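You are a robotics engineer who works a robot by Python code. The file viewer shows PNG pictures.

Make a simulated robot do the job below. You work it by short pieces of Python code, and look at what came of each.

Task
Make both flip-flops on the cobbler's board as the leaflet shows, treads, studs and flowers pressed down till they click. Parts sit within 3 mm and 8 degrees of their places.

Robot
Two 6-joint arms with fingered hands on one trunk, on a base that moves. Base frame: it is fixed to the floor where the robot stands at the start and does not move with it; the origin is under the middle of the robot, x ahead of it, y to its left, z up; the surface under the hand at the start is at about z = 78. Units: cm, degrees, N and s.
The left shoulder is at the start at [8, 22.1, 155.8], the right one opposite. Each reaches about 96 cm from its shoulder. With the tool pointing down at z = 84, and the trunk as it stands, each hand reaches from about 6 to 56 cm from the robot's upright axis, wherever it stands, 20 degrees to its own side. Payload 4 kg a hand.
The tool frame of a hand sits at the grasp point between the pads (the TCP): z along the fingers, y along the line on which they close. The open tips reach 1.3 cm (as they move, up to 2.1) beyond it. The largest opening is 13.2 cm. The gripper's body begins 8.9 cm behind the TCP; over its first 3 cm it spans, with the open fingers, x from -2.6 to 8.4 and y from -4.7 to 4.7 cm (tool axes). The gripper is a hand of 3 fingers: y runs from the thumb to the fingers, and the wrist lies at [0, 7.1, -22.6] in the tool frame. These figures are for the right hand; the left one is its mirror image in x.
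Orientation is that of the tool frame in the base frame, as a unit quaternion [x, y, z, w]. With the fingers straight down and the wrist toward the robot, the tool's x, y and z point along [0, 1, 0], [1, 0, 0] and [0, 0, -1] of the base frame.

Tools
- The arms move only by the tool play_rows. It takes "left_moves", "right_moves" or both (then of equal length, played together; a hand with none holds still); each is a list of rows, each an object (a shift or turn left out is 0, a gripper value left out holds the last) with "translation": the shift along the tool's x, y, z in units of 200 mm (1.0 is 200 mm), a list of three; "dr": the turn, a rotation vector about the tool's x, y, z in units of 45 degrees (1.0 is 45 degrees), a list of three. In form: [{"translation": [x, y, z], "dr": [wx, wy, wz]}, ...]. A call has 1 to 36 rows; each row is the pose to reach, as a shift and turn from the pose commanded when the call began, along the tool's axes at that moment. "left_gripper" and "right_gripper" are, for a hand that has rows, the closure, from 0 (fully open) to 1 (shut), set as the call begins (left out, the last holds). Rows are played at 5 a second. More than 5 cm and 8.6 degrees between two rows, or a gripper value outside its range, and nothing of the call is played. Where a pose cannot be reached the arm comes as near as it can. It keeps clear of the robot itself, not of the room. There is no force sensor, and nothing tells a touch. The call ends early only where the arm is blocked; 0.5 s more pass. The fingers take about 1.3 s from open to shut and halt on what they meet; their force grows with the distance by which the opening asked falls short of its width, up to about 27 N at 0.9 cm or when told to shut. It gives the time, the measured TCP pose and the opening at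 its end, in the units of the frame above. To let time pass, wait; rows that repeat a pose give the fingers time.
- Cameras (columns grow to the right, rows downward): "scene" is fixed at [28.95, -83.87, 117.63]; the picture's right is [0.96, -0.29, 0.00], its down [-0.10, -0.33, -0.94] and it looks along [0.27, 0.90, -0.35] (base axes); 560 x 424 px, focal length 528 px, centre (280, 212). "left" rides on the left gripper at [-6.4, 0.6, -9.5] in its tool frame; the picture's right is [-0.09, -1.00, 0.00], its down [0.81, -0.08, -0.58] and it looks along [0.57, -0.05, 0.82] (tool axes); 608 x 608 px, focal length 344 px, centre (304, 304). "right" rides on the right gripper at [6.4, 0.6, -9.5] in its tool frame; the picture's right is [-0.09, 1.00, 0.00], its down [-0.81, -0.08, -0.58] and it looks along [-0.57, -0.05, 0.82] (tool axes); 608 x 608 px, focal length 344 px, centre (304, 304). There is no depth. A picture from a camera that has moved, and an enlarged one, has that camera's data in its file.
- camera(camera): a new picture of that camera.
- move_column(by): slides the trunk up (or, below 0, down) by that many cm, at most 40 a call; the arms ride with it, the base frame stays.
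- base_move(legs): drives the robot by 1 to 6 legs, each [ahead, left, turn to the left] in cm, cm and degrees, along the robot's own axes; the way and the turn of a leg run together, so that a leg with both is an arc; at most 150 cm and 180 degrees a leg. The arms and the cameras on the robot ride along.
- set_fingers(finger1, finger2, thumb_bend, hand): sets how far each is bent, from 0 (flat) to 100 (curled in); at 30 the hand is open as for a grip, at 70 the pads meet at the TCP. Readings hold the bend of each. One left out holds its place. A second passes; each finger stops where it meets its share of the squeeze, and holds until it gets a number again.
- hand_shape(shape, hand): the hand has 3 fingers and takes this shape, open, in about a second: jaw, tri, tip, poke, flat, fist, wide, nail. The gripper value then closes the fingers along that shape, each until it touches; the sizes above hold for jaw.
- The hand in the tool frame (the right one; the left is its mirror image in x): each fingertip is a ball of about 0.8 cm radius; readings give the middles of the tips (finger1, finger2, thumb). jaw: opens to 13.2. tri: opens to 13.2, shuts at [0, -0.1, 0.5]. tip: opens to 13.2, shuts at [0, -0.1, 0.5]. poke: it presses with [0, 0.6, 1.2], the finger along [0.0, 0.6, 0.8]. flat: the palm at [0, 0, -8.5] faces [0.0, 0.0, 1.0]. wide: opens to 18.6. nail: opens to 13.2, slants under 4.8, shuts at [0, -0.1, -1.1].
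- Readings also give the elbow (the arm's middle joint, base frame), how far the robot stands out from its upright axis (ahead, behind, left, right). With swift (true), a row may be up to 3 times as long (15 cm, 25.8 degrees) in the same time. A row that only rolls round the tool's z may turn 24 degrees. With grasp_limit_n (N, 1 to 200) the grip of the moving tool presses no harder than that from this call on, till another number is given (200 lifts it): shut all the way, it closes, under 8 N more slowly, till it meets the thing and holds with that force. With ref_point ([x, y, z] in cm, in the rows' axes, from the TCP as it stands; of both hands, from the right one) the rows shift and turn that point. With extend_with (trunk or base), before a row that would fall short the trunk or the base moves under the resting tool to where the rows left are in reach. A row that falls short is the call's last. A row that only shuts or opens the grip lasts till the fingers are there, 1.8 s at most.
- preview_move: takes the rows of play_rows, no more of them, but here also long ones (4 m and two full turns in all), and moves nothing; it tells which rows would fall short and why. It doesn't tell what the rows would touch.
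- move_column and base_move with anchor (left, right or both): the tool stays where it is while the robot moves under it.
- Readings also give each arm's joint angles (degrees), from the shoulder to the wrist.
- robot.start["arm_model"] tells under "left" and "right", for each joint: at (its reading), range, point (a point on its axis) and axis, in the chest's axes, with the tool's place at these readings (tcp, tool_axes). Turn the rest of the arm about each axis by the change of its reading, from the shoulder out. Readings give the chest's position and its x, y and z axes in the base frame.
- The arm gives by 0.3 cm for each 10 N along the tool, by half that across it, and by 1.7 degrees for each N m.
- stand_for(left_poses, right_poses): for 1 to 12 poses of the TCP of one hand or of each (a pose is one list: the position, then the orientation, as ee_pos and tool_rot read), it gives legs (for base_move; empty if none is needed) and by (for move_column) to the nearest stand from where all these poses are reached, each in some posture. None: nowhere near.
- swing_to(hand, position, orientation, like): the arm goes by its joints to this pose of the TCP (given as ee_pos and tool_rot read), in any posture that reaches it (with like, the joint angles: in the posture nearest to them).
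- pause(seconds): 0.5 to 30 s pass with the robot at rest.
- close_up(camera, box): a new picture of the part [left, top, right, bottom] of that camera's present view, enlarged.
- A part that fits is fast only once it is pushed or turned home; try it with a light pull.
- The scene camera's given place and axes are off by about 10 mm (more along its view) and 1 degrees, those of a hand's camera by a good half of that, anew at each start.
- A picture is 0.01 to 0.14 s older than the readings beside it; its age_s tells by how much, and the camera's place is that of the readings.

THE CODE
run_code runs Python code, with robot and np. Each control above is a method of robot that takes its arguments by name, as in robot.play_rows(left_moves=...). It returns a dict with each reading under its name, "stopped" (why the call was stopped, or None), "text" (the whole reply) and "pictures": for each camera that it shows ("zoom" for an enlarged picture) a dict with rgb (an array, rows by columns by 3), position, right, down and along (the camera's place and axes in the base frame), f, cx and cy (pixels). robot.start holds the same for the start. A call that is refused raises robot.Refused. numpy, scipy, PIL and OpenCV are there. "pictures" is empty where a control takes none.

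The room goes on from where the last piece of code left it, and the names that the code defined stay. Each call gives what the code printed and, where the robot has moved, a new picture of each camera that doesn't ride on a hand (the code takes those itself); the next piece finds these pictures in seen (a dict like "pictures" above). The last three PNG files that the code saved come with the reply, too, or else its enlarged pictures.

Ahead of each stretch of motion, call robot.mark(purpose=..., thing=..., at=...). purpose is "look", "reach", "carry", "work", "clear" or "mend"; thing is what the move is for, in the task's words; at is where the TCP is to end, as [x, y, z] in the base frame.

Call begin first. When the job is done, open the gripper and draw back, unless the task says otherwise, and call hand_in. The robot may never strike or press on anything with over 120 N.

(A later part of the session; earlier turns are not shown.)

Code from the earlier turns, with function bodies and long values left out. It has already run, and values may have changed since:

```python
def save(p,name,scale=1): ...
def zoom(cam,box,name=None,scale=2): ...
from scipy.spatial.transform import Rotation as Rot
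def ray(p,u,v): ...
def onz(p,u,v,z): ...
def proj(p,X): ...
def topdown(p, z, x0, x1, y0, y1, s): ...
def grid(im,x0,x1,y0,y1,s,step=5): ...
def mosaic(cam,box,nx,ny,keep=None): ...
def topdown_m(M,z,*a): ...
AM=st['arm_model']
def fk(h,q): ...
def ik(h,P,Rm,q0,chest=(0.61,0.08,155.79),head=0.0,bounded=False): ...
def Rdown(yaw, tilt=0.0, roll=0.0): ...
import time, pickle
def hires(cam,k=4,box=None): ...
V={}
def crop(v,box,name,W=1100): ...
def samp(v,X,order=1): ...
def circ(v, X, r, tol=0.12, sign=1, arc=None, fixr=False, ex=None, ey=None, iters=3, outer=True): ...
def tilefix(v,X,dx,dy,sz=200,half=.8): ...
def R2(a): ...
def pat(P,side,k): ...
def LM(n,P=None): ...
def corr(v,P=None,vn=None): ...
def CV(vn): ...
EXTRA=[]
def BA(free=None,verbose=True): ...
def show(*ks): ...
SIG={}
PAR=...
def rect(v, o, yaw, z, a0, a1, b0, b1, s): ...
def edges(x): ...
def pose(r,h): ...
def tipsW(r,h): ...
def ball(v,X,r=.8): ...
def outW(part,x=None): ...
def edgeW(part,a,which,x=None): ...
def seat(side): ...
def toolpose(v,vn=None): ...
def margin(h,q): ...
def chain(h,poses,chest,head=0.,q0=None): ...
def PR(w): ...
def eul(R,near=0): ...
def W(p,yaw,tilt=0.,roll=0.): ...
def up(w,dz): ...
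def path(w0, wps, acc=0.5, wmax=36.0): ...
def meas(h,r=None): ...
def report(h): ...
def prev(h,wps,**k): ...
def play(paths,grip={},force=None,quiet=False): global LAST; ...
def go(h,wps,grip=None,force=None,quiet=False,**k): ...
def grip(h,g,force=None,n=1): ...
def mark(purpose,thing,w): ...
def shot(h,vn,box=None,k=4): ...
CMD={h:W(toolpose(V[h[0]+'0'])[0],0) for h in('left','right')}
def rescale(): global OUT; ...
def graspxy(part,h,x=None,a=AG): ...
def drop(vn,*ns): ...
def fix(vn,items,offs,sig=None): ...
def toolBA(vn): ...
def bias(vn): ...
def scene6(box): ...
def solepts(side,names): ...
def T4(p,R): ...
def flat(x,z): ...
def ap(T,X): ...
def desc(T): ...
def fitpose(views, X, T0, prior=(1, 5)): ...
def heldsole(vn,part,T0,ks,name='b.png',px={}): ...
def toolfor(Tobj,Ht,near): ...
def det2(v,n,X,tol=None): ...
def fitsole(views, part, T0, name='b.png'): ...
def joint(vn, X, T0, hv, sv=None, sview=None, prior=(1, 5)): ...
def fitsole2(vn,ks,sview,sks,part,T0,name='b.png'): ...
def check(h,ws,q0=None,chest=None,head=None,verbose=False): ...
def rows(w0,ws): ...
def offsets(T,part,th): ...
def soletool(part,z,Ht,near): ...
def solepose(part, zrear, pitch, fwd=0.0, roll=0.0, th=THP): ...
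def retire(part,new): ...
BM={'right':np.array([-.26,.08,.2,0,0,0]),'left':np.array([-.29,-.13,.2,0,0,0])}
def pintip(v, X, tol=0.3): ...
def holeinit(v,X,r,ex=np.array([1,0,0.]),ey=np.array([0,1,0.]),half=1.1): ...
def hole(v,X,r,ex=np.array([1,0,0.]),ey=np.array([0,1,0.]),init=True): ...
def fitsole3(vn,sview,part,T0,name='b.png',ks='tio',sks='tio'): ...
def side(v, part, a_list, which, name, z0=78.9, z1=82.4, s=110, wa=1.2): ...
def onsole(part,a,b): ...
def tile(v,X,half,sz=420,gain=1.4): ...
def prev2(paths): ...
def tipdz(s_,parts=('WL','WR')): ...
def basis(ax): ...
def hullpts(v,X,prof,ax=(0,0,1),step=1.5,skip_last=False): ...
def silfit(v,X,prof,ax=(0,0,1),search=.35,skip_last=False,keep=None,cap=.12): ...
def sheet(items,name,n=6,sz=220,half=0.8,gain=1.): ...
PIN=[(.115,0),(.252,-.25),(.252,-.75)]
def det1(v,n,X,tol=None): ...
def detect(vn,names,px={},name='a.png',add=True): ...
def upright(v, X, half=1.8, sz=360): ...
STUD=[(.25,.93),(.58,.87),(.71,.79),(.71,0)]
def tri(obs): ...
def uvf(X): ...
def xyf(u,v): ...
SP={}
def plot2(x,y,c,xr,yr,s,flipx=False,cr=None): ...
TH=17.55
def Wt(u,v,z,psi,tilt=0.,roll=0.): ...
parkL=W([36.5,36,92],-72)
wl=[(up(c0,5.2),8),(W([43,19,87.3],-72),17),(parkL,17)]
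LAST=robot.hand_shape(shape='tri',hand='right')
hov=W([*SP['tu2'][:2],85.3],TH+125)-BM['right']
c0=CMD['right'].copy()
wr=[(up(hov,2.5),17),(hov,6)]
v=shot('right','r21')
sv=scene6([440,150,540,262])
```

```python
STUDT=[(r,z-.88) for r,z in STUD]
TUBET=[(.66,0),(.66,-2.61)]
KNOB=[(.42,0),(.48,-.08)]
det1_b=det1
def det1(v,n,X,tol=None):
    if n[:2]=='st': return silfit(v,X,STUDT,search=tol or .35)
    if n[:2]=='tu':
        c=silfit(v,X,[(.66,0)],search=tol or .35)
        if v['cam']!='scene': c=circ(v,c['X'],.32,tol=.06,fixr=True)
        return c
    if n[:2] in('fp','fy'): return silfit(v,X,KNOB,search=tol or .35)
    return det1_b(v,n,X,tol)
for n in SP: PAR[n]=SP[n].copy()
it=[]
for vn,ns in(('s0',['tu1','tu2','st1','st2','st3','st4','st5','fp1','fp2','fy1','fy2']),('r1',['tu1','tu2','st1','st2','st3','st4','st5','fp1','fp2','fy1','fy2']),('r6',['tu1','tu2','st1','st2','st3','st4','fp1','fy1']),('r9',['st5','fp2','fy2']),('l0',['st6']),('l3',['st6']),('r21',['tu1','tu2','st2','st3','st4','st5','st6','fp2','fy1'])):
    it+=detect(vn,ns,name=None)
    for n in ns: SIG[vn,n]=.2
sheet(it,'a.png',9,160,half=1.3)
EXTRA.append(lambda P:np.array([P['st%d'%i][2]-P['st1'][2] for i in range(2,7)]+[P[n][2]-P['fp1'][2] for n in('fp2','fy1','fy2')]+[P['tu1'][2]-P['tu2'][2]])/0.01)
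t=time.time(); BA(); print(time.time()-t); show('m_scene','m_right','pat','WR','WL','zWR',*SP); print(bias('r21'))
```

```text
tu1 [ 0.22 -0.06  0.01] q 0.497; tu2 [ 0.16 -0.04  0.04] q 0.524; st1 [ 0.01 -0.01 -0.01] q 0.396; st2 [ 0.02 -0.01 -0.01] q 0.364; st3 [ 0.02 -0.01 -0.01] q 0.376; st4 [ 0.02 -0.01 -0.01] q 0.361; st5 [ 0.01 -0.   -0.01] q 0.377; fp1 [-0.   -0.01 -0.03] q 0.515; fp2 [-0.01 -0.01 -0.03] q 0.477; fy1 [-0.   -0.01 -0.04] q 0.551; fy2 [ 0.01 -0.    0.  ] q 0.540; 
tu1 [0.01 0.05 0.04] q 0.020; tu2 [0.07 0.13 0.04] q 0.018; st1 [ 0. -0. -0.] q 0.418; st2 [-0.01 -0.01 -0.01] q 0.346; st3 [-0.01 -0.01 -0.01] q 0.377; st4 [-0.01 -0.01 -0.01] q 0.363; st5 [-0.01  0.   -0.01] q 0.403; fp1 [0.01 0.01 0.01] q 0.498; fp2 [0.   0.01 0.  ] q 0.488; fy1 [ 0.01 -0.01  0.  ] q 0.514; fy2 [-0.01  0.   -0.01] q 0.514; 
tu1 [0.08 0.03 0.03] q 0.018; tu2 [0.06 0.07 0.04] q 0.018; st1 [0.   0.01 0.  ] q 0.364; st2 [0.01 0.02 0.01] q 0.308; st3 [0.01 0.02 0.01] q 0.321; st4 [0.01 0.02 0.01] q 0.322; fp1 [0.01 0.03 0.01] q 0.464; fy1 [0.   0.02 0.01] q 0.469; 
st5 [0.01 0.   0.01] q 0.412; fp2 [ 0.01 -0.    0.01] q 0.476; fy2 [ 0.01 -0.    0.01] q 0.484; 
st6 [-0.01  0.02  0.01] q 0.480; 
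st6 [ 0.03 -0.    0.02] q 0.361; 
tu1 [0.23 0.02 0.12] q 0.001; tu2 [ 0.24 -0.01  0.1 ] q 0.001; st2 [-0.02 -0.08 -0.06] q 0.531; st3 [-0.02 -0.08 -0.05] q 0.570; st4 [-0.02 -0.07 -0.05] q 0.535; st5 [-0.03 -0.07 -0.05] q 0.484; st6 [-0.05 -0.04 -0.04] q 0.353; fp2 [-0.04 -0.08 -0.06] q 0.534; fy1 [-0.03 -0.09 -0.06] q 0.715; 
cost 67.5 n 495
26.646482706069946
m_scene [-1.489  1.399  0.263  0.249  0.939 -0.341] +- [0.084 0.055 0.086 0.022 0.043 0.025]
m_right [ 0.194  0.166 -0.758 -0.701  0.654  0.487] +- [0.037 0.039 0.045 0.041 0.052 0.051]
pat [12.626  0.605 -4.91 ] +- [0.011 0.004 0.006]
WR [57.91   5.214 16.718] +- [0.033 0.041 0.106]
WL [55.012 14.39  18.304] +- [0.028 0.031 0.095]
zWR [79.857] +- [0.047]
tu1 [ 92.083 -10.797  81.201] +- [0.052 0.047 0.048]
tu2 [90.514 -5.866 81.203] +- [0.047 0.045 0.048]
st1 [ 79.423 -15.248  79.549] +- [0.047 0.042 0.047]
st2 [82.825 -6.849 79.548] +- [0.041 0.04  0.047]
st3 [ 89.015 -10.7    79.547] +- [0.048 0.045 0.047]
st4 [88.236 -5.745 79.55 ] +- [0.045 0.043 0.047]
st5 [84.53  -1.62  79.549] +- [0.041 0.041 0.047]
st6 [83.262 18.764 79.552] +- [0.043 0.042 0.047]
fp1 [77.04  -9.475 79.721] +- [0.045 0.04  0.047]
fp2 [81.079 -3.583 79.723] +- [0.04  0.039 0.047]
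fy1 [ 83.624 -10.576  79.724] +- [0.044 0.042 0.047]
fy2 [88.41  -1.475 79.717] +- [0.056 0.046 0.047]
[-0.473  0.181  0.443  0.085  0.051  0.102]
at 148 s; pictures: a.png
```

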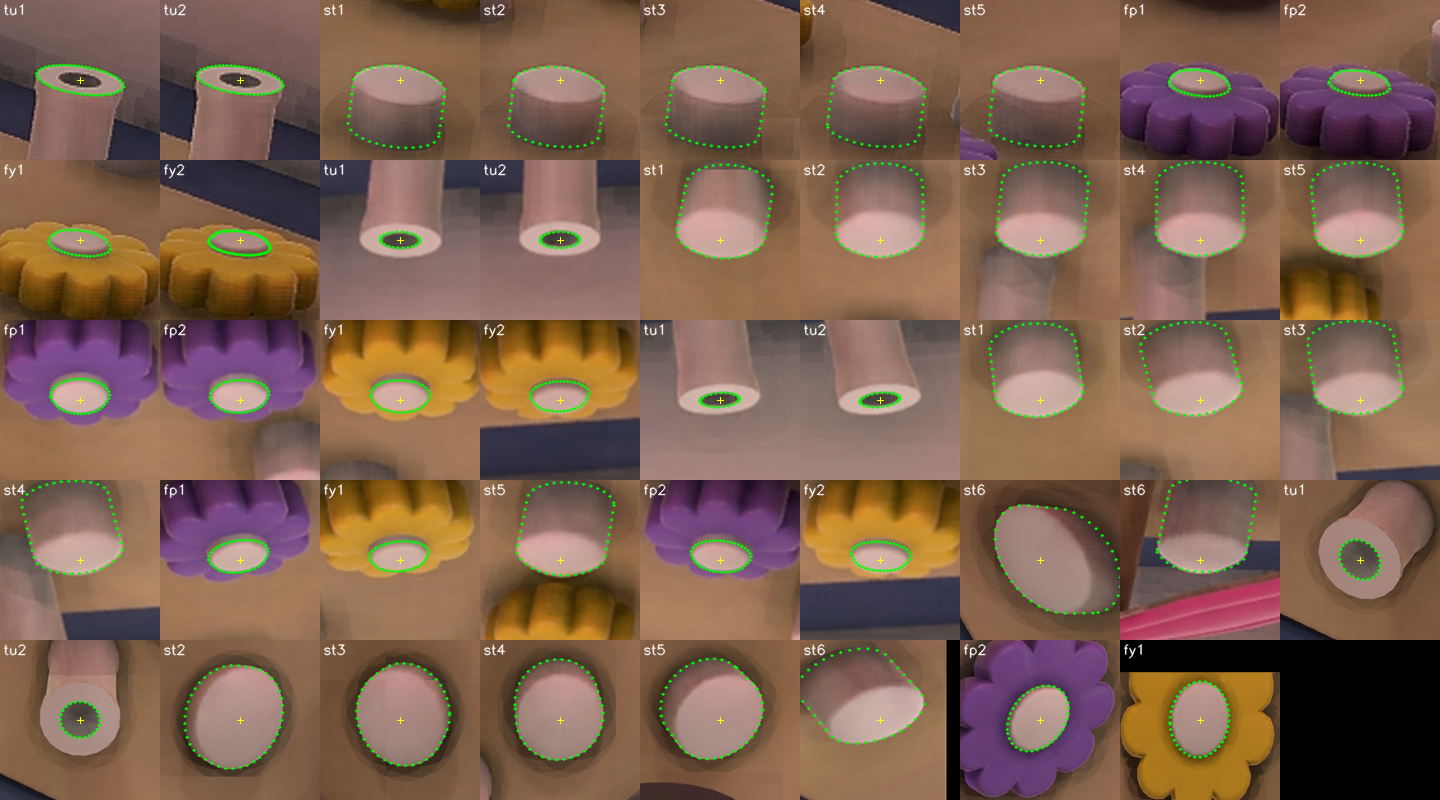

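```python
print(CMD['right'], BM)
print({k:LAST[k] for k in LAST if k.startswith('right') })
r=robot.camera(camera='right'); from PIL import Image
Image.fromarray(r['pictures']['right']['rgb']).resize((1216,1216),Image.LANCZOS).save('a.png')
r=robot.camera(camera='scene'); Image.fromarray(r['pictures']['scene']['rgb']).resize((1120,848),Image.LANCZOS).save('b.png')
print(PIN,STUD,STUDT,TUBET,KNOB)
print(list(V.keys()))
```

```text
[ 90.43   -6.065  85.17  142.55    0.      0.   ] {'right': array([-0.26,  0.06,  0.13,  0.  ,  0.  ,  0.  ]), 'left': array([-0.29, -0.09,  0.24,  0.  ,  0.  ,  0.  ])}
{'right_ee_pos': [89.79, -5.93, 85.58], 'right_tool_rot': [-0.443, 0.897, -0.001, 0.0], 'right_opening': 3.21, 'right_shape': 'tri', 'right_bend': [61.0, 61.0, 60.0], 'right_fingertips': [[1.2, 2.32, 0.52], [-1.2, 2.33, 0.46], [0.02, -2.39, 0.41]], 'right_joint angles': [56.9, 14.8, 0.0, 67.6, -27.1, -50.6, -135.5], 'right_elbow': [50.79, 0.86, 116.58], "right joints allow a turn about the tool's z of": [100.0, -20.0]}
[(0.13, 0), (0.268, -0.22), (0.268, -0.75)] [(0.25, 0.93), (0.58, 0.87), (0.71, 0.79), (0.71, 0)] [(0.25, 0.050000000000000044), (0.58, -0.010000000000000009), (0.71, -0.08999999999999997), (0.71, -0.88)] [(0.66, 0), (0.66, -2.61)] [(0.42, 0), (0.48, -0.08)]
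['s0', 'l0', 'r0', 'r1', 'r2', 'r3', 'r4', 'r5', 's1', 'l1', 'r6', 'l2', 'l3', 's2', 'l4', 'l5', 'r7', 'r8', 'r9', 'r10', 'r11', 'r12', 's3', 'r13', 'r14', 's4', 'r15', 's5', 'r16', 'r17', 'r18', 's6', 'r19', 'l6', 'l7', 's7', 'l8', 'l9', 'l10', 'l11', 'r20', 's8', 'l12', 'l13', 'l14', 'l15', 'r21']
at 148 s; pictures: a.png, b.png
```

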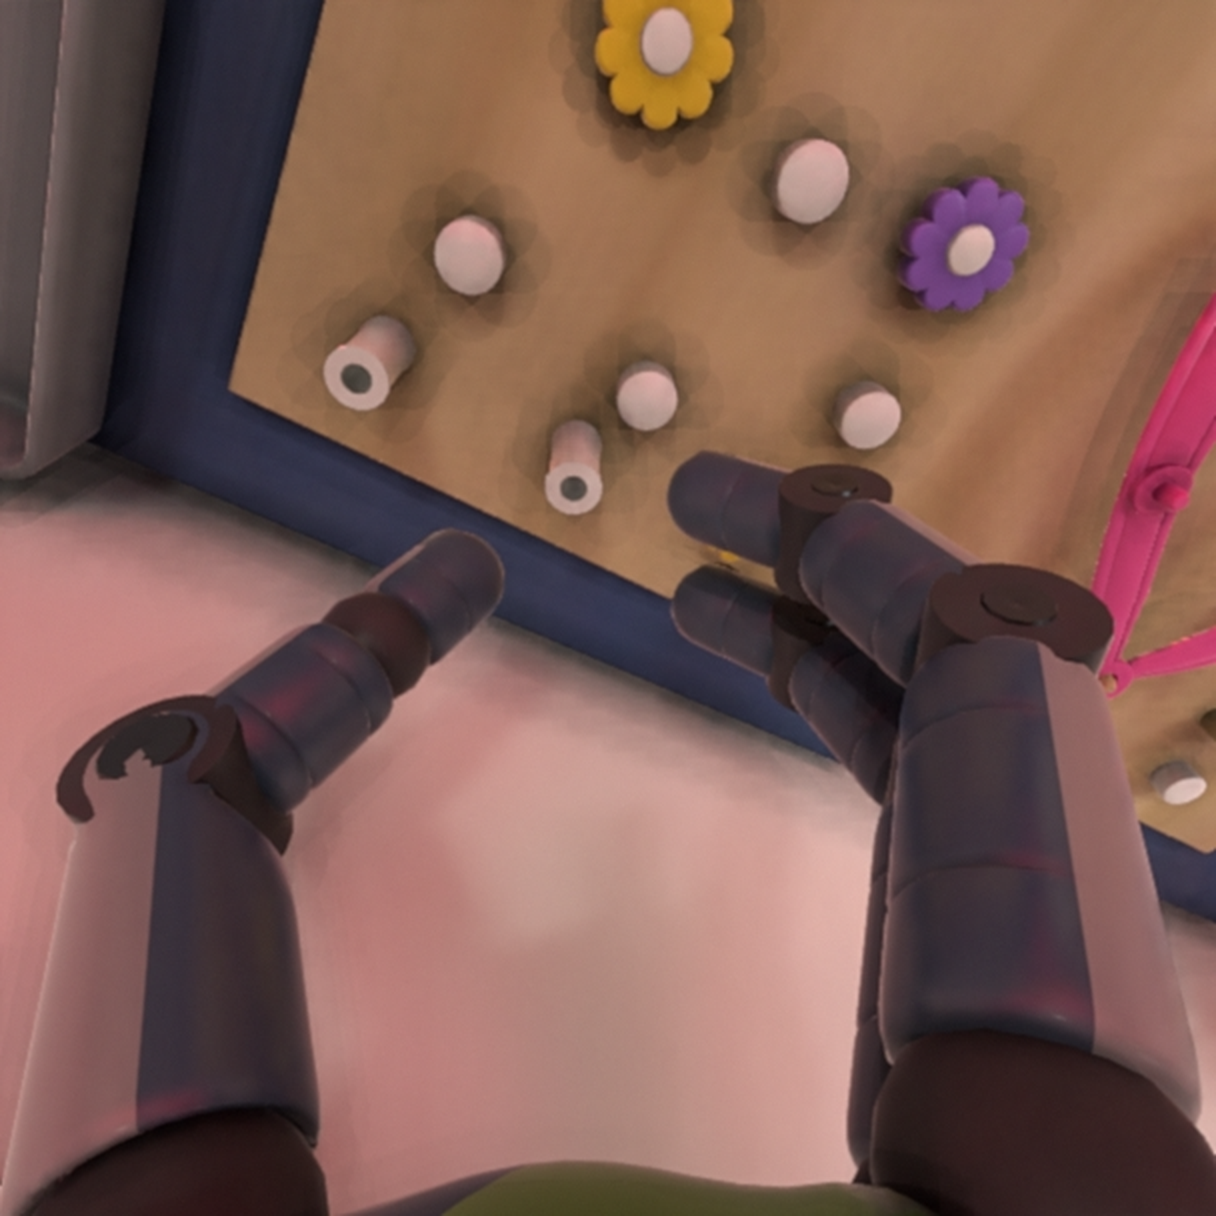

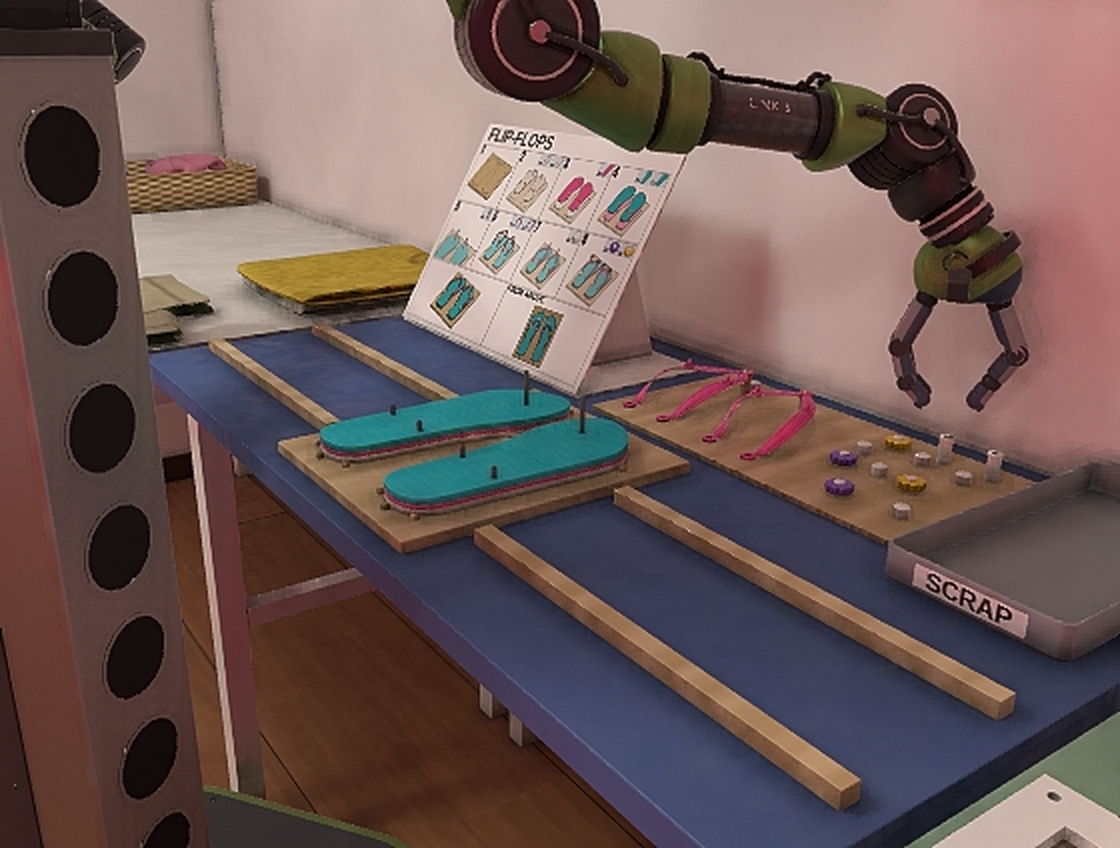

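```python
BM['right']=np.array([-.47,.15,.42,0,0,0.])
def axes(yaw):
    y=np.array([np.cos(np.radians(yaw)),np.sin(np.radians(yaw)),0]); return np.array([-y[1],y[0],0]),y
def tgt(X,yaw,y0,z,b=None,x0=0):
    ex,ey=axes(yaw); b=BM['right'] if b is None else b
    p=np.r_[X[:2],z]-y0*ey-x0*ex
    return np.r_[p,yaw,0,0]-np.r_[b[:3],0,0,0]
print(bias('r21'))
w=tgt(LM('tu2'),142.55,0.35,81.2,bias('r21'))
print(w)
mark('reach','toe post',w)
go('right',[(up(w,1.6),6),(w,3)])
shot('right','r22')
print(LAST['right_ee_pos'],LAST['right_fingertips'])
```

```text
[-0.473  0.181  0.443  0.085  0.051  0.102]
[ 91.265  -6.26   80.757 142.55    0.      0.   ]
right t 149.9 stop None meas [ 90.78  -6.07  80.96 142.57   0.1   -0.05] -cmd [-0.48  0.19  0.2   0.02  0.1  -0.05] open 3.21 tips [[1.2, 2.32, 0.52], [-1.2, 2.33, 0.46], [0.02, -2.39, 0.41]] q [57.0, 19.5, 0.0, 52.8, -31.7, -41.7, -128.8] chest z 151.87
r22 cam-derived pose - cmd [-0.51  0.23  0.22  0.02  0.14 -0.04]
[90.78, -6.07, 80.96] [[1.2, 2.32, 0.52], [-1.2, 2.33, 0.46], [0.02, -2.39, 0.41]]
at 150 s; pictures: scene, 1156_zoom.png, 1157_zoom.png, 1158_zoom.png
```

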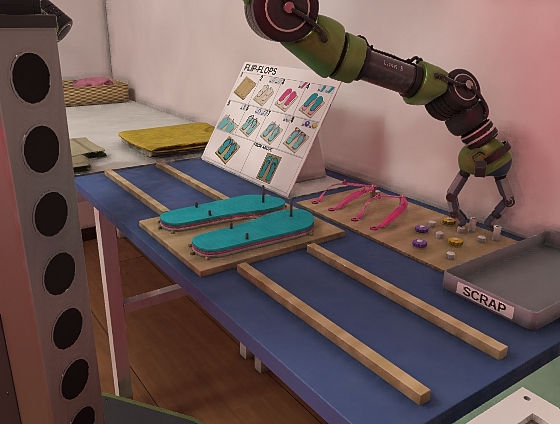

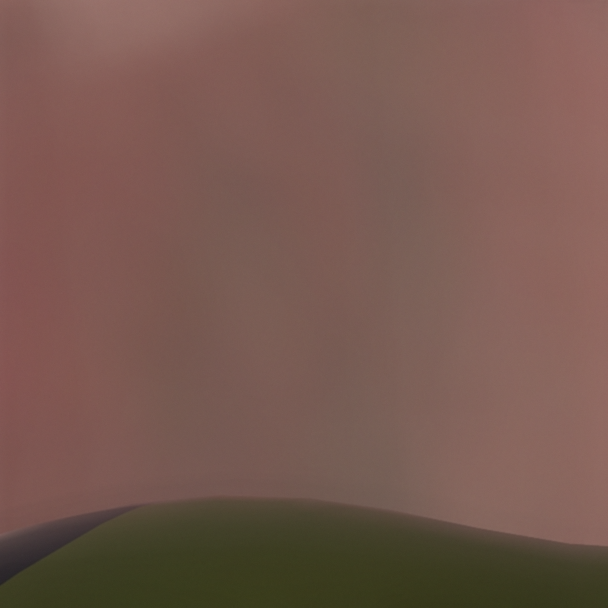

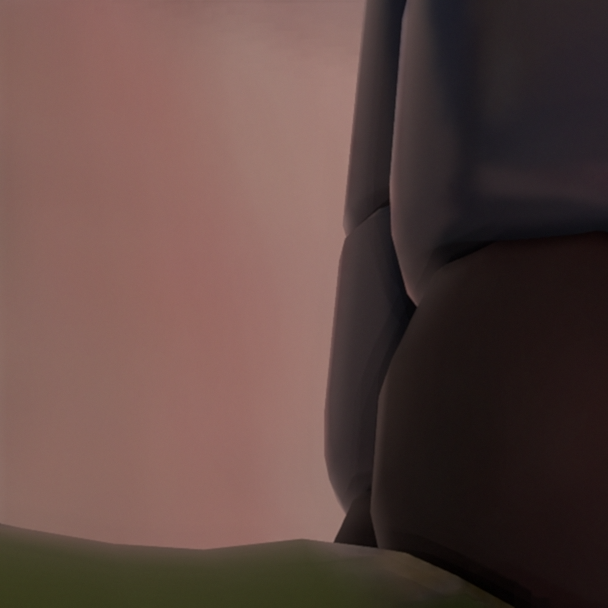

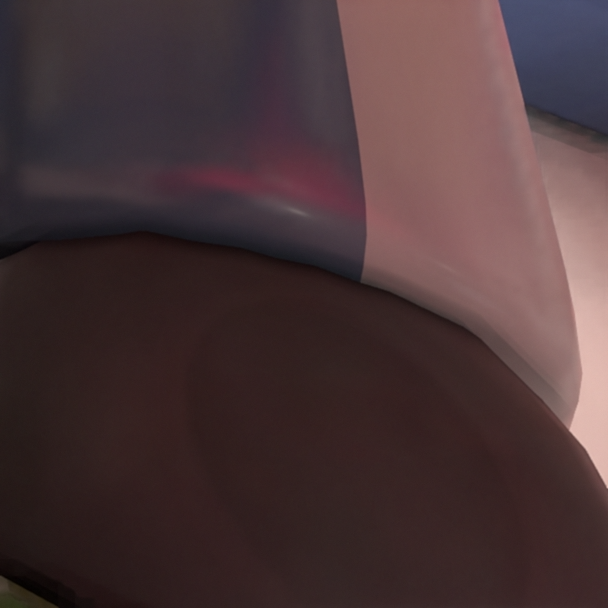

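```python
Image.fromarray(V['r22']['rgb']).resize((1216,1216),Image.LANCZOS).save('b.png')
detect('r22',['tu1','tu2','st3','st2','fp2','st4'])
crop(V['r22'],[850,750,1650,1450],'c.png')
```

```text
tu1 [-0.1   0.05 -0.02] q 0.003; tu2 [-0.07  0.01 -0.03] q 0.003; st3 [-0.08  0.05 -0.01] q 0.648; st2 [-0.02  0.02  0.  ] q 0.560; fp2 [-0.02  0.02  0.  ] q 0.521; st4 [-0.07  0.01 -0.03] q 0.376;
at 150 s; pictures: b.png, a.png, c.png
```

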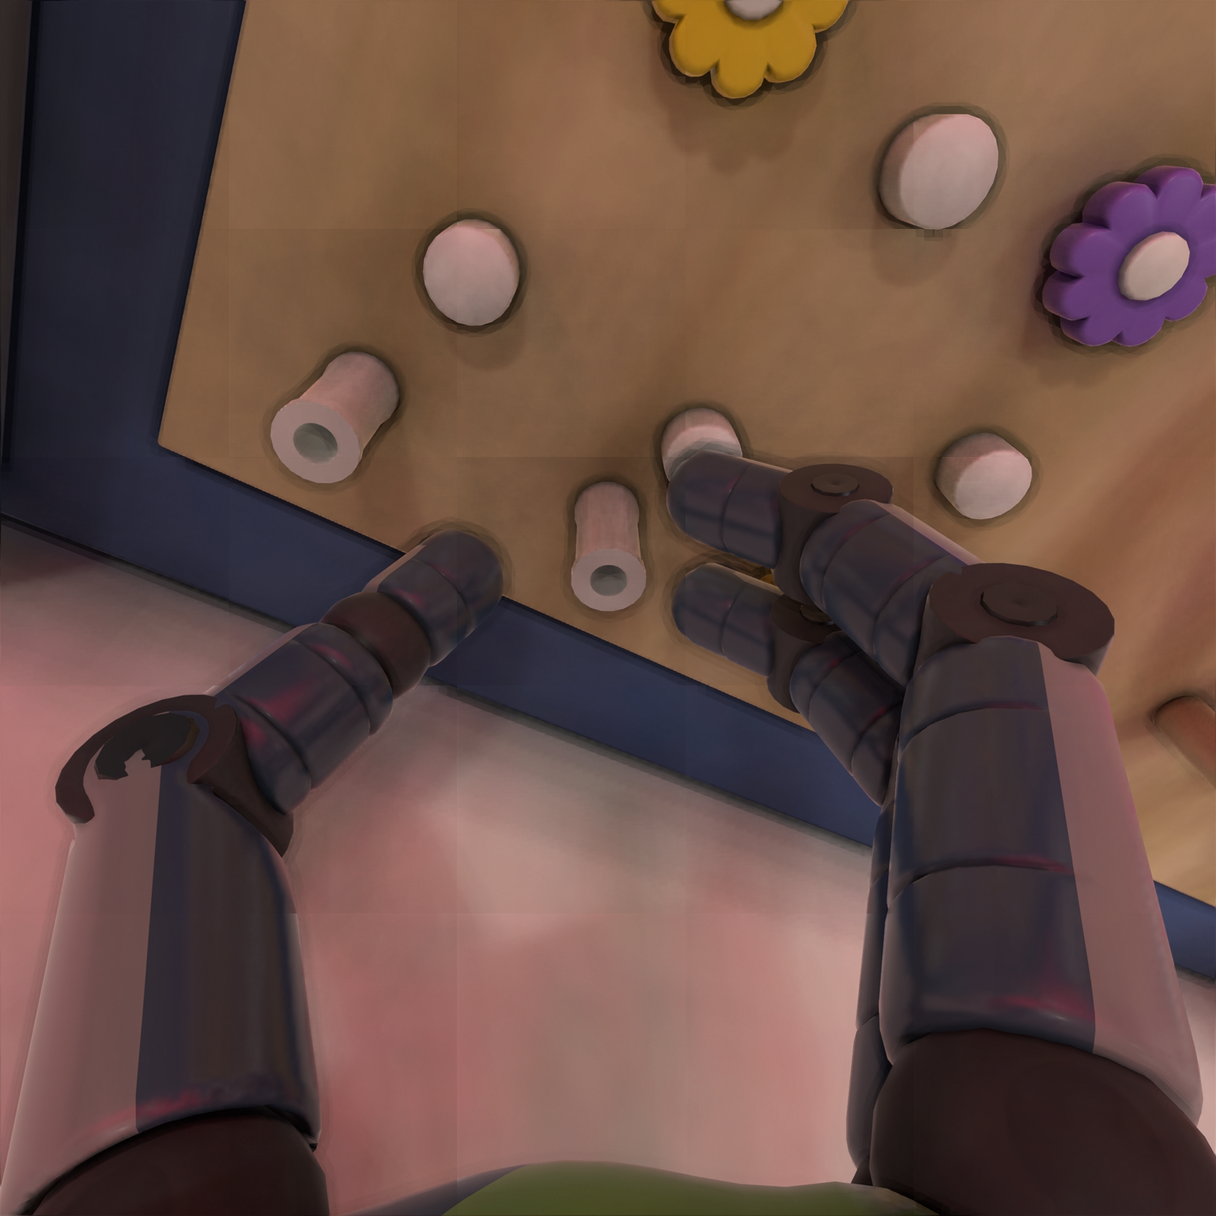

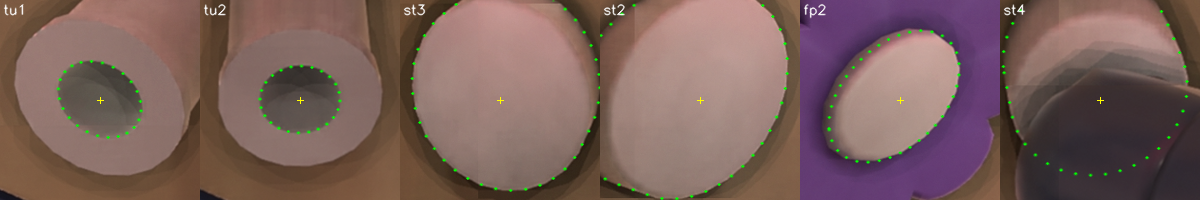

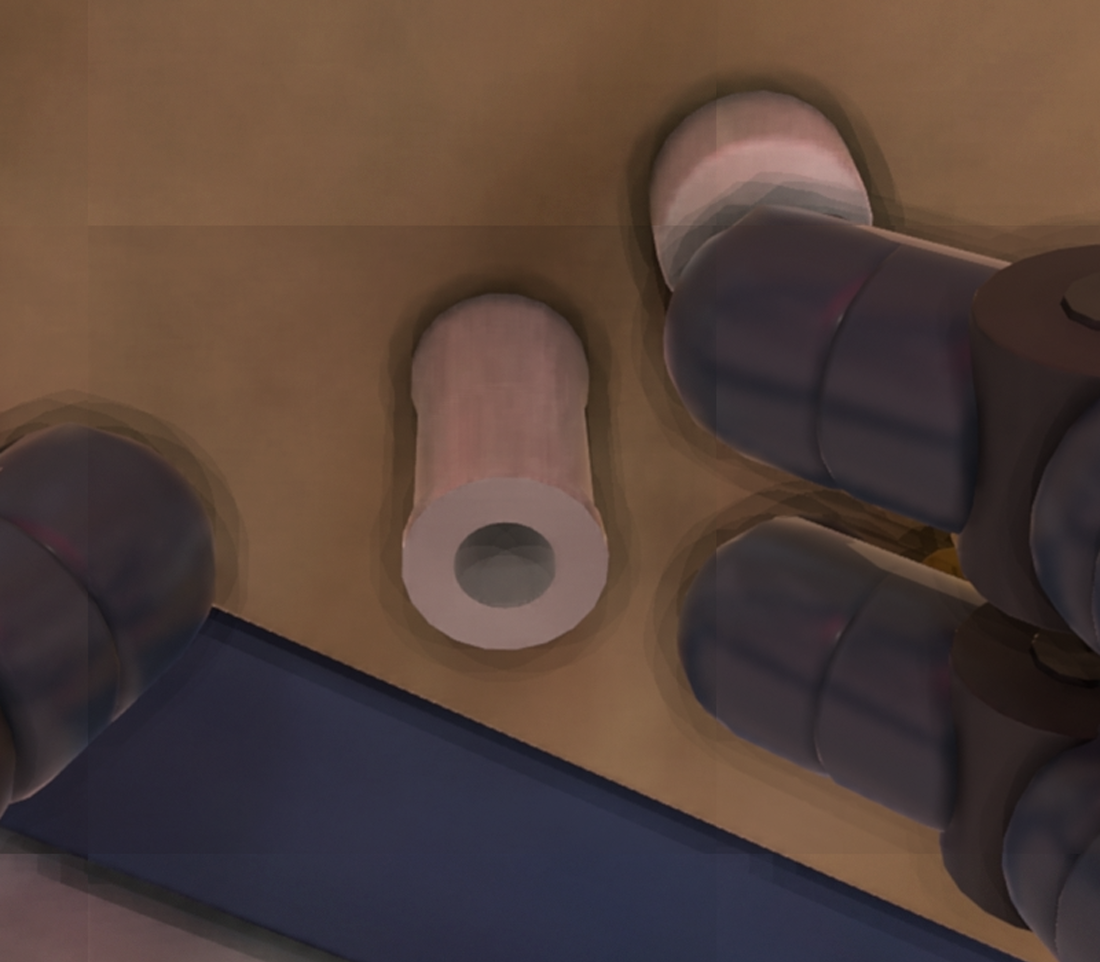

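```python
drop('r22','st4')
BA(free=['e_r22'])
print(bias('r22'))
p,R=toolBA('r22'); print(p, R.T@(LM('tu2')-p), R.T@(LM('st4')-p))
```

```text
cost 42.8 n 505
[-0.467  0.188  0.315  0.056  0.133  0.182]
[90.798 -6.072 81.072] [ 0.01   0.35  -0.132] [1.292 2.238 1.519]
at 150 s; pictures: none, as the robot has not moved
```

```python
grip('right',0.98,5)
print(LAST['right_opening'],LAST['right_fingertips'],LAST['right_bend'])
shot('right','r23',[152,152,456,380])
crop(V['r23'],[850,750,1650,1450],'c.png')
```

```text
right t 151.9 stop None meas [ 90.77  -6.06  80.96 142.57   0.05   0.1 ] -cmd [-0.49  0.2   0.2   0.02  0.05  0.1 ] open 0.78 tips [[1.24, 0.96, 0.36], [-1.17, 1.0, 0.4], [-0.05, -0.95, 0.34]] q [57.0, 19.5, 0.0, 52.8, -31.7, -41.7, -128.8] chest z 151.87
0.78 [[1.24, 0.96, 0.36], [-1.17, 1.0, 0.4], [-0.05, -0.95, 0.34]] [70.0, 69.0, 68.0]
r23 cam-derived pose - cmd [-0.52  0.24  0.22  0.03  0.12 -0.03]
at 152 s; pictures: scene, c.png
```

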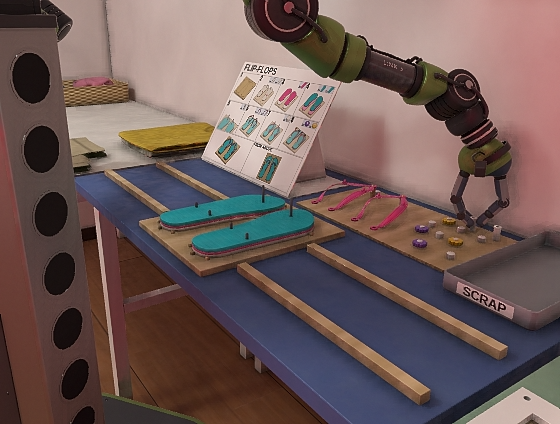

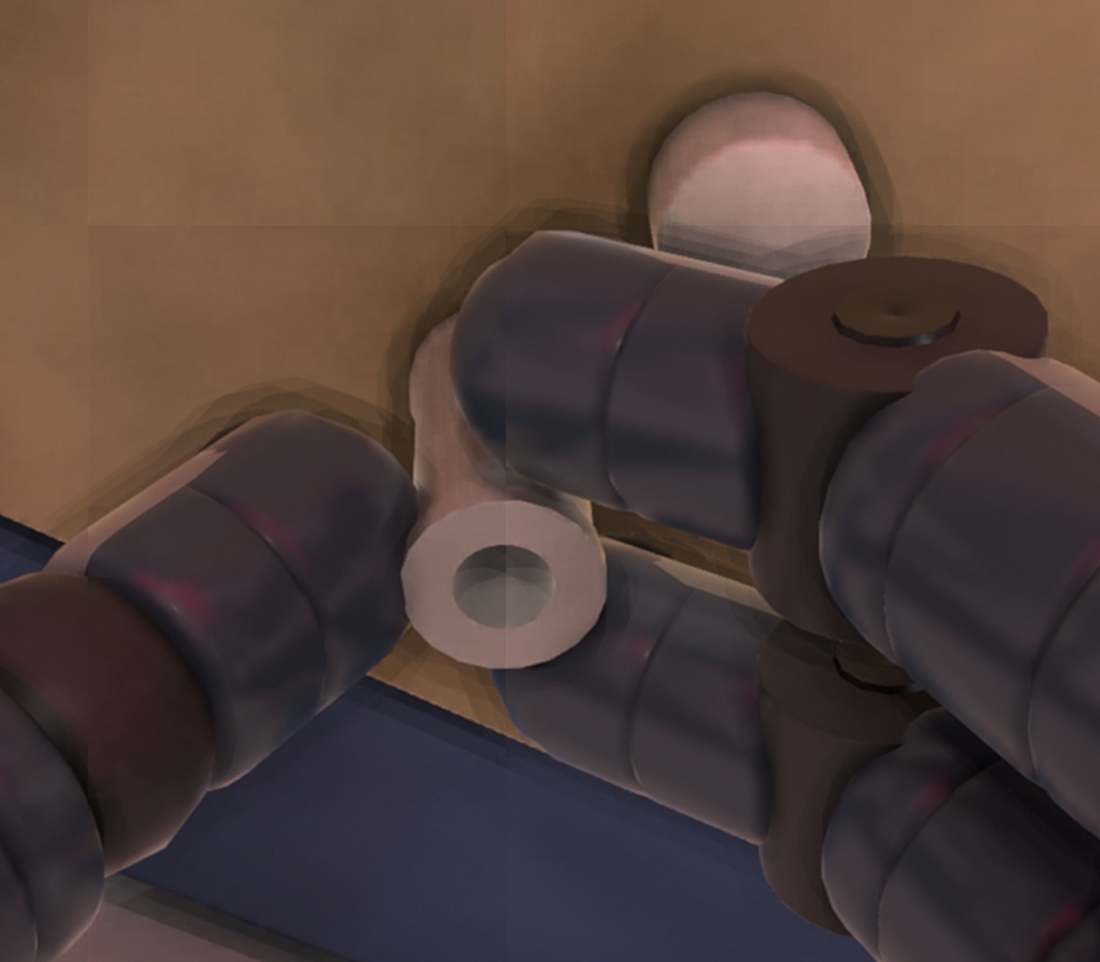

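```python
for p_ in ['WR','WL']:
    X=LM(p_+'_t^'); print(p_,X,uvf(X))
    for psi in [90,105,116,125,135]:
        w=tgt(X,TH+psi,0.35,87.6); print(psi,end=' '); o=check('right',[up(CMD['right'],6),w,up(w,-4)]); print('    ',o[1].round(0))
print(LAST['chest position'])
```

```text
WR [57.91   5.214 84.582] [ 56.787 -12.491  84.582]
90 min margin 22 max err 0.00 max step 56
     [ 25. -25. 110. -39. -93. -79.   0.  22.]
105 min margin 32 max err 0.00 max step 47
     [ 25. -28. 112. -40. -83. -90.   0.  32.]
116 min margin 34 max err 0.00 max step 48
     [ 26. -30. 113. -40. -74. -99.   0.  34.]
125 min margin 33 max err 0.00 max step 49
     [  27.  -31.  114.  -38.  -67. -107.    0.   33.]
135 min margin 33 max err 0.00 max step 50
     [  29.  -33.  114.  -36.  -60. -117.    0.   33.]
WL [55.012 14.39  84.586] [56.791 -2.868 84.586]
90 min margin 7 max err 0.00 max step 73
     [   3.  -20.  107.  -35. -108.  -62.    0.    7.]
105 min margin 16 max err 0.00 max step 63
     [  1. -22. 108. -38. -99. -73.   0.  16.]
116 min margin 23 max err 0.00 max step 57
     [  0. -24. 109. -39. -92. -80.   0.  23.]
125 min margin 29 max err 0.00 max step 57
     [ -0. -26. 111. -40. -86. -87.   0.  29.]
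135 min margin 35 max err 0.00 max step 57
     [  0. -27. 112. -40. -79. -94.   0.  35.]
[15.3, 9.06, 151.87]
at 152 s; pictures: none, as the robot has not moved
```

```python
BM['right']=np.array([-.45,.15,.3,0,0,0.])
w0=CMD['right'].copy()
wh=tgt(LM('WR_t^'),142.55,0.35,87.6)
mark('carry','toe post',up(wh,-4.3))
wm=wh.copy(); wm[:2]=0.8*wh[:2]+0.2*w0[:2]; wm[2]+=1.2
wa=w0.copy(); wa[:2]=0.9*w0[:2]+0.1*wh[:2]; wa[2]+=6.5
go('right',[(up(w0,3),6),(wa,12),(wm,18),(up(wh,0.6),8),(wh,3)])
shot('right','r24')
Image.fromarray(V['r24']['rgb']).resize((1216,1216),Image.LANCZOS).save('b.png')
crop(V['r24'],[850,750,1650,1450],'c.png')
s=scene6([240,160,330,230]); Image.fromarray(s['rgb']).save('d.png'); print(s['rgb'].shape)
```

```text
right t 155.8 stop None meas [ 65.27   2.51  88.76 142.62  -0.15  -0.31] -cmd [ 6.63 -2.34  1.46  0.07 -0.15 -0.31] open 0.69 tips [[1.24, 0.96, 0.36], [-1.17, 1.0, 0.4], [-0.05, -0.95, 0.34]] q [40.2, -23.7, 0.0, 112.4, -32.6, -64.4, -122.2] chest z 151.69
r24 cam-derived pose - cmd [ 6.72 -2.26  1.5   0.15 -0.21 -0.21]
(2544, 3360, 3)
at 156 s; pictures: scene, b.png, c.png
```

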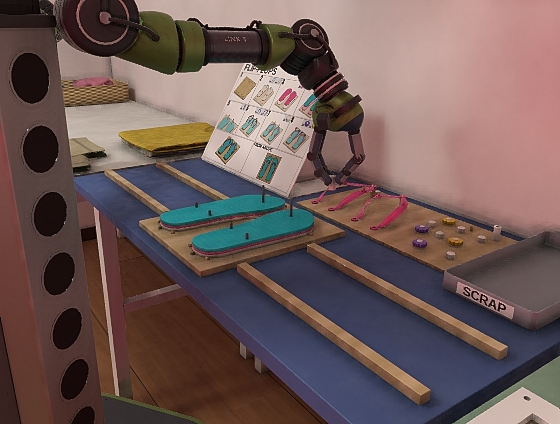

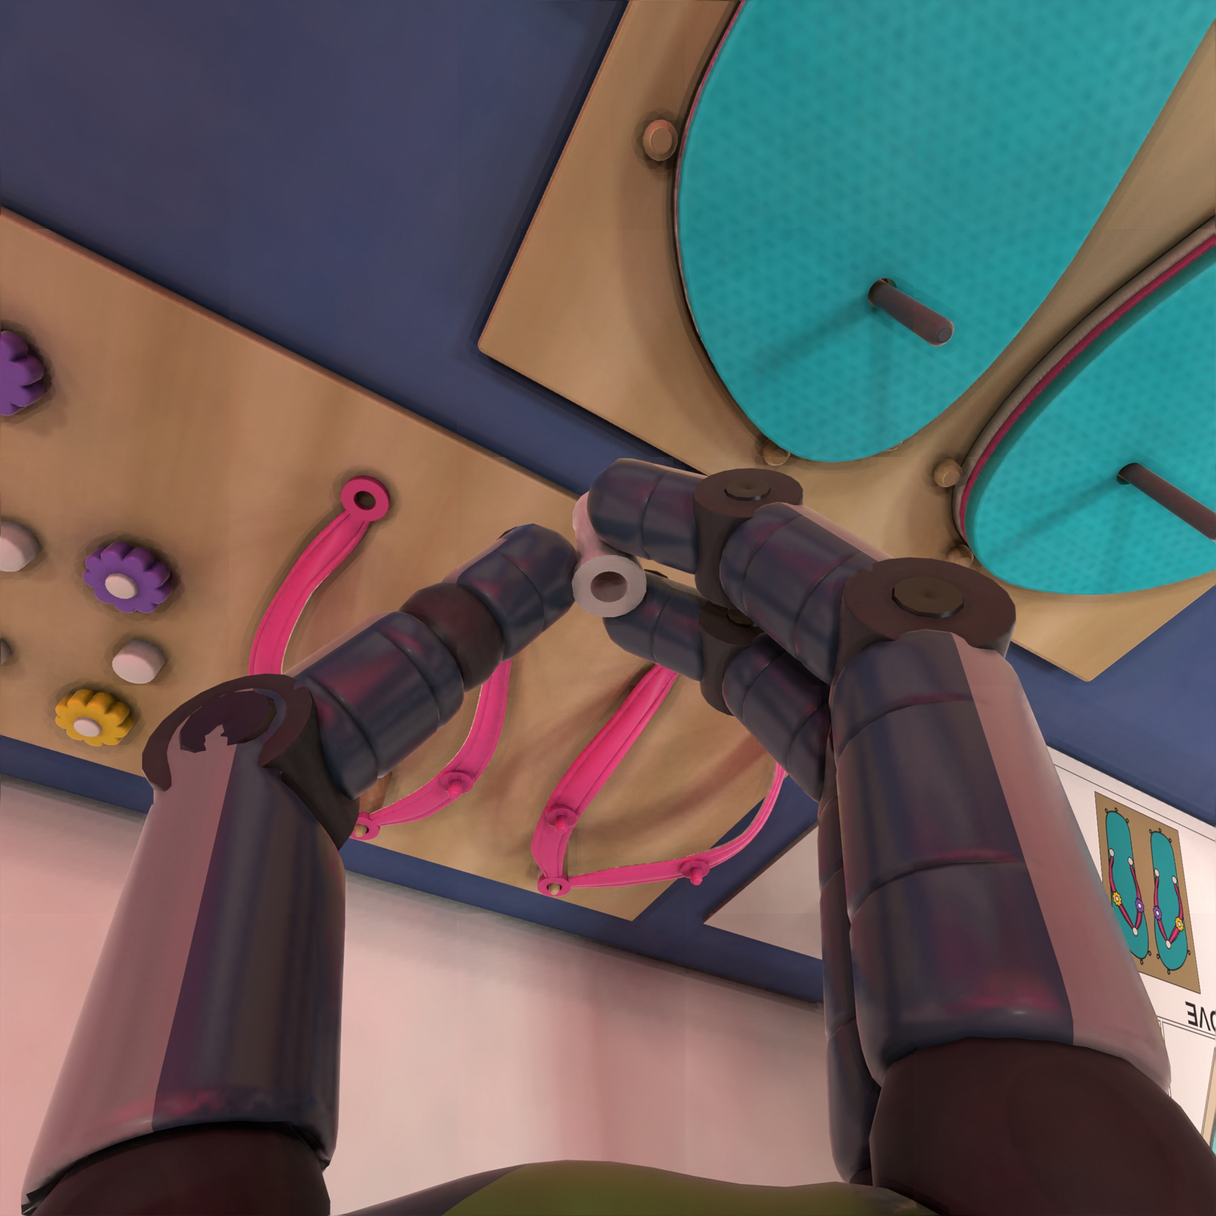

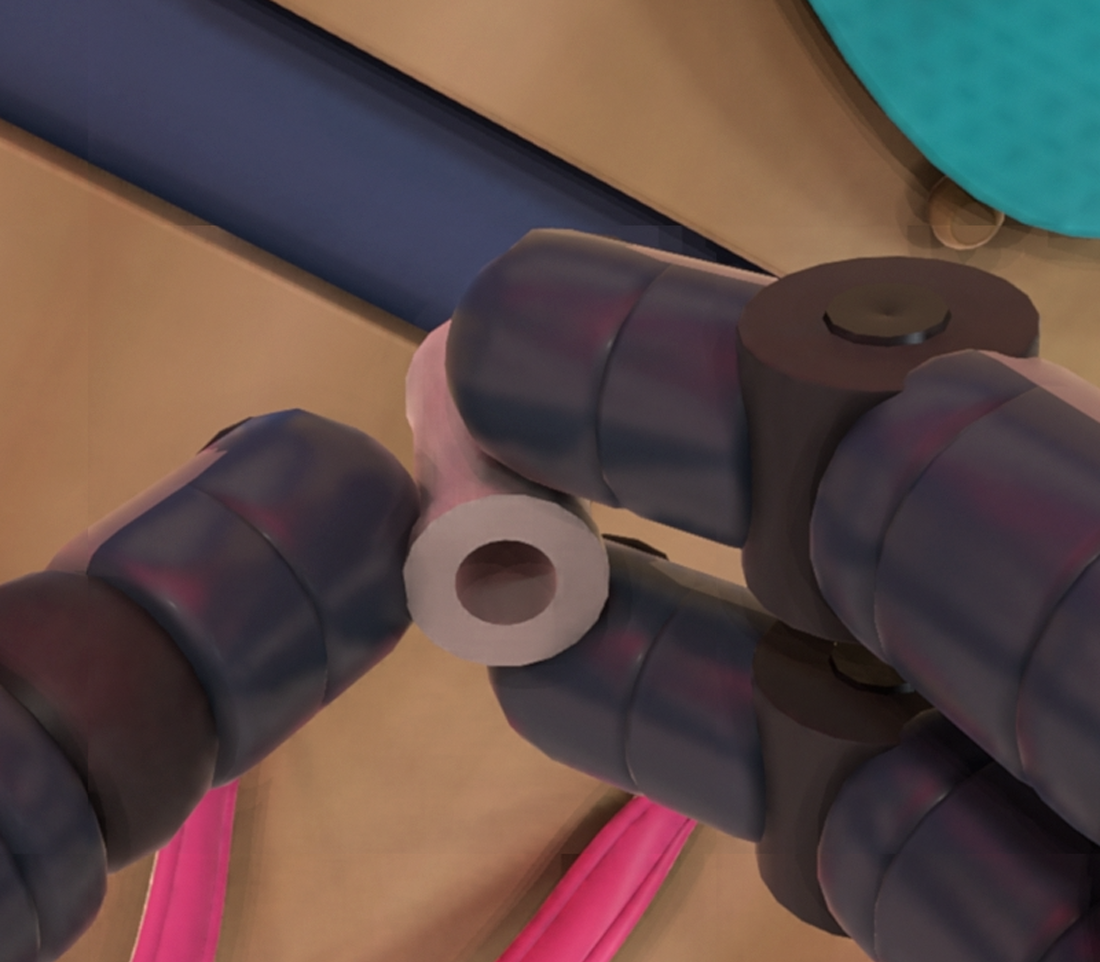

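```python
print(LAST['text']); print(CMD['right'])
```

```text
time: 155.8
left_ee_pos: [8.71, 59.25, 92.31]
left_tool_rot: [0.817, 0.577, -0.002, -0.002]
left_opening: 9.32
left_shape: jaw
left_bend: [41.0, 42.0, 42.0]
left_fingertips: [[-1.25, 5.48, 0.62], [1.21, 5.5, 0.56], [-0.03, -5.63, 0.38]]
left_joint angles: [12.9, -11.0, 0.0, 108.3, -40.7, -98.9, -90.9]
left_elbow: [1.05, 25.46, 114.2]
right_ee_pos: [65.27, 2.51, 88.76]
right_tool_rot: [-0.443, 0.896, 0.003, 0.0]
right_opening: 0.69
right_shape: tri
right_bend: [70.0, 70.0, 68.0]
right_fingertips: [[1.24, 0.96, 0.36], [-1.17, 1.0, 0.4], [-0.05, -0.95, 0.34]]
right_joint angles: [40.2, -23.7, 0.0, 112.4, -32.6, -64.4, -122.2]
right_elbow: [26.16, -0.93, 115.63]
right hand out of reach, approached as far as the arm can: row 13 (row 13: the arm would meet the robot's body; short by 1.5 cm and 0.0 degrees)
right joints allow a turn about the tool's z of: [80.0, 0.0]
trunk travel left (down, up): [-77.1, 6.9]
robot x, y, heading: [15.1, 9.15, 52.5]
stands out: [43.7, 29.0, 43.5, 49.3]
chest position: [15.27, 8.88, 151.69]
chest axes: [[0.6075, 0.7943, -0.0009], [-0.7943, 0.6075, 0.0], [0.0005, 0.0007, 1.0]]
[ 58.638   4.851  87.3   142.55    0.      0.   ]
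at 156 s; pictures: none, as the robot has not moved
```

```python
m=AM['right']; P_=np.array(m['point']); 
SH=P_[1]; EL=P_[3]; WR_=P_[5]
L1=np.linalg.norm(EL-SH); L2=np.linalg.norm(WR_-EL)
a1=np.degrees(np.arctan2((EL-SH)[2],(EL-SH)[0])); a2=np.degrees(np.arctan2((WR_-EL)[2],(WR_-EL)[0]))
def aik(w,chest,head):
    p,R=PR(w); C=Rot.from_euler('z',head,degrees=True).as_matrix()
    wr=C.T@(p+R@np.array([0,6.93,-22.65])-chest); ax7=C.T@(R@(np.array(m['tool_axes'])@np.array(m['axis'][6])))
    d=wr-SH; az=np.arctan2(d[1],d[0]); r=np.hypot(d[0],d[1]); D=np.hypot(r,d[2])
    c=(D*D-L1*L1-L2*L2)/(2*L1*L2)
    if abs(c)>1: return None
    b=np.arccos(c); e1=np.arctan2(d[2],r)-np.arctan2(L2*np.sin(b),L1+L2*np.cos(b)); e2=e1+b
    er=np.array([np.cos(az),np.sin(az),0]); el=SH+L1*(np.cos(e1)*er+[0,0,np.sin(e1)])
    q2=np.degrees(e1)-a1+38.71; q4=np.degrees(b)-(a2-a1)+37.43
    e5=e2+np.radians(-13.645-a2); ax5=np.cos(e5)*er+[0,0,np.sin(e5)]
    q6=np.degrees(np.arccos(ax5@ax7))
    return dict(q1=-np.degrees(az),q2=q2,q4=q4,q6=q6,el=el,elW=C@el+chest,D=D)
ch=np.array(LAST['chest position'])
print(aik(np.array([65.27,2.51,88.76,142.6,0,0]),ch,52.5))
# probe previews
cur=np.array([65.27,2.51,88.76,142.6,0,0])
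def pv(ws):
    r=robot.preview_move(right_moves=rows(cur,ws)); return r['text']
print(pv([np.array([x,y,z,yaw,0,0.]) for x,y,z,yaw in [(63,3,88,142),(58,5,88,142),(58,5,88,107),(55,14,88,142),(55,14,88,107),(46,0,84,107),(43,13,84,107)]]))
```

```text
{'q1': np.float64(38.97684126906396), 'q2': np.float64(-23.034082075362512), 'q4': np.float64(111.9856874654412), 'q6': np.float64(65.40093079228606), 'el': array([ -1.168, -15.141, -35.994]), 'elW': array([ 26.571,  -1.264, 115.696]), 'D': np.float64(46.46480207033997)}
right hand would fall short: row 1, 2, 3, 4, 5, 6, 7 (row 1: the arm would meet the robot's body; short by 2.2 cm and 1.0 degrees; another posture of the arm reaches the last pose; with extend_with the robot looks for a place from which the rows are in reach)
right fingertips at the last pose, as now bent (base frame): [[41.7, 13.3, 83.6], [44.0, 14.2, 83.6], [43.4, 11.9, 83.7]]
at 156 s; pictures: scene
```

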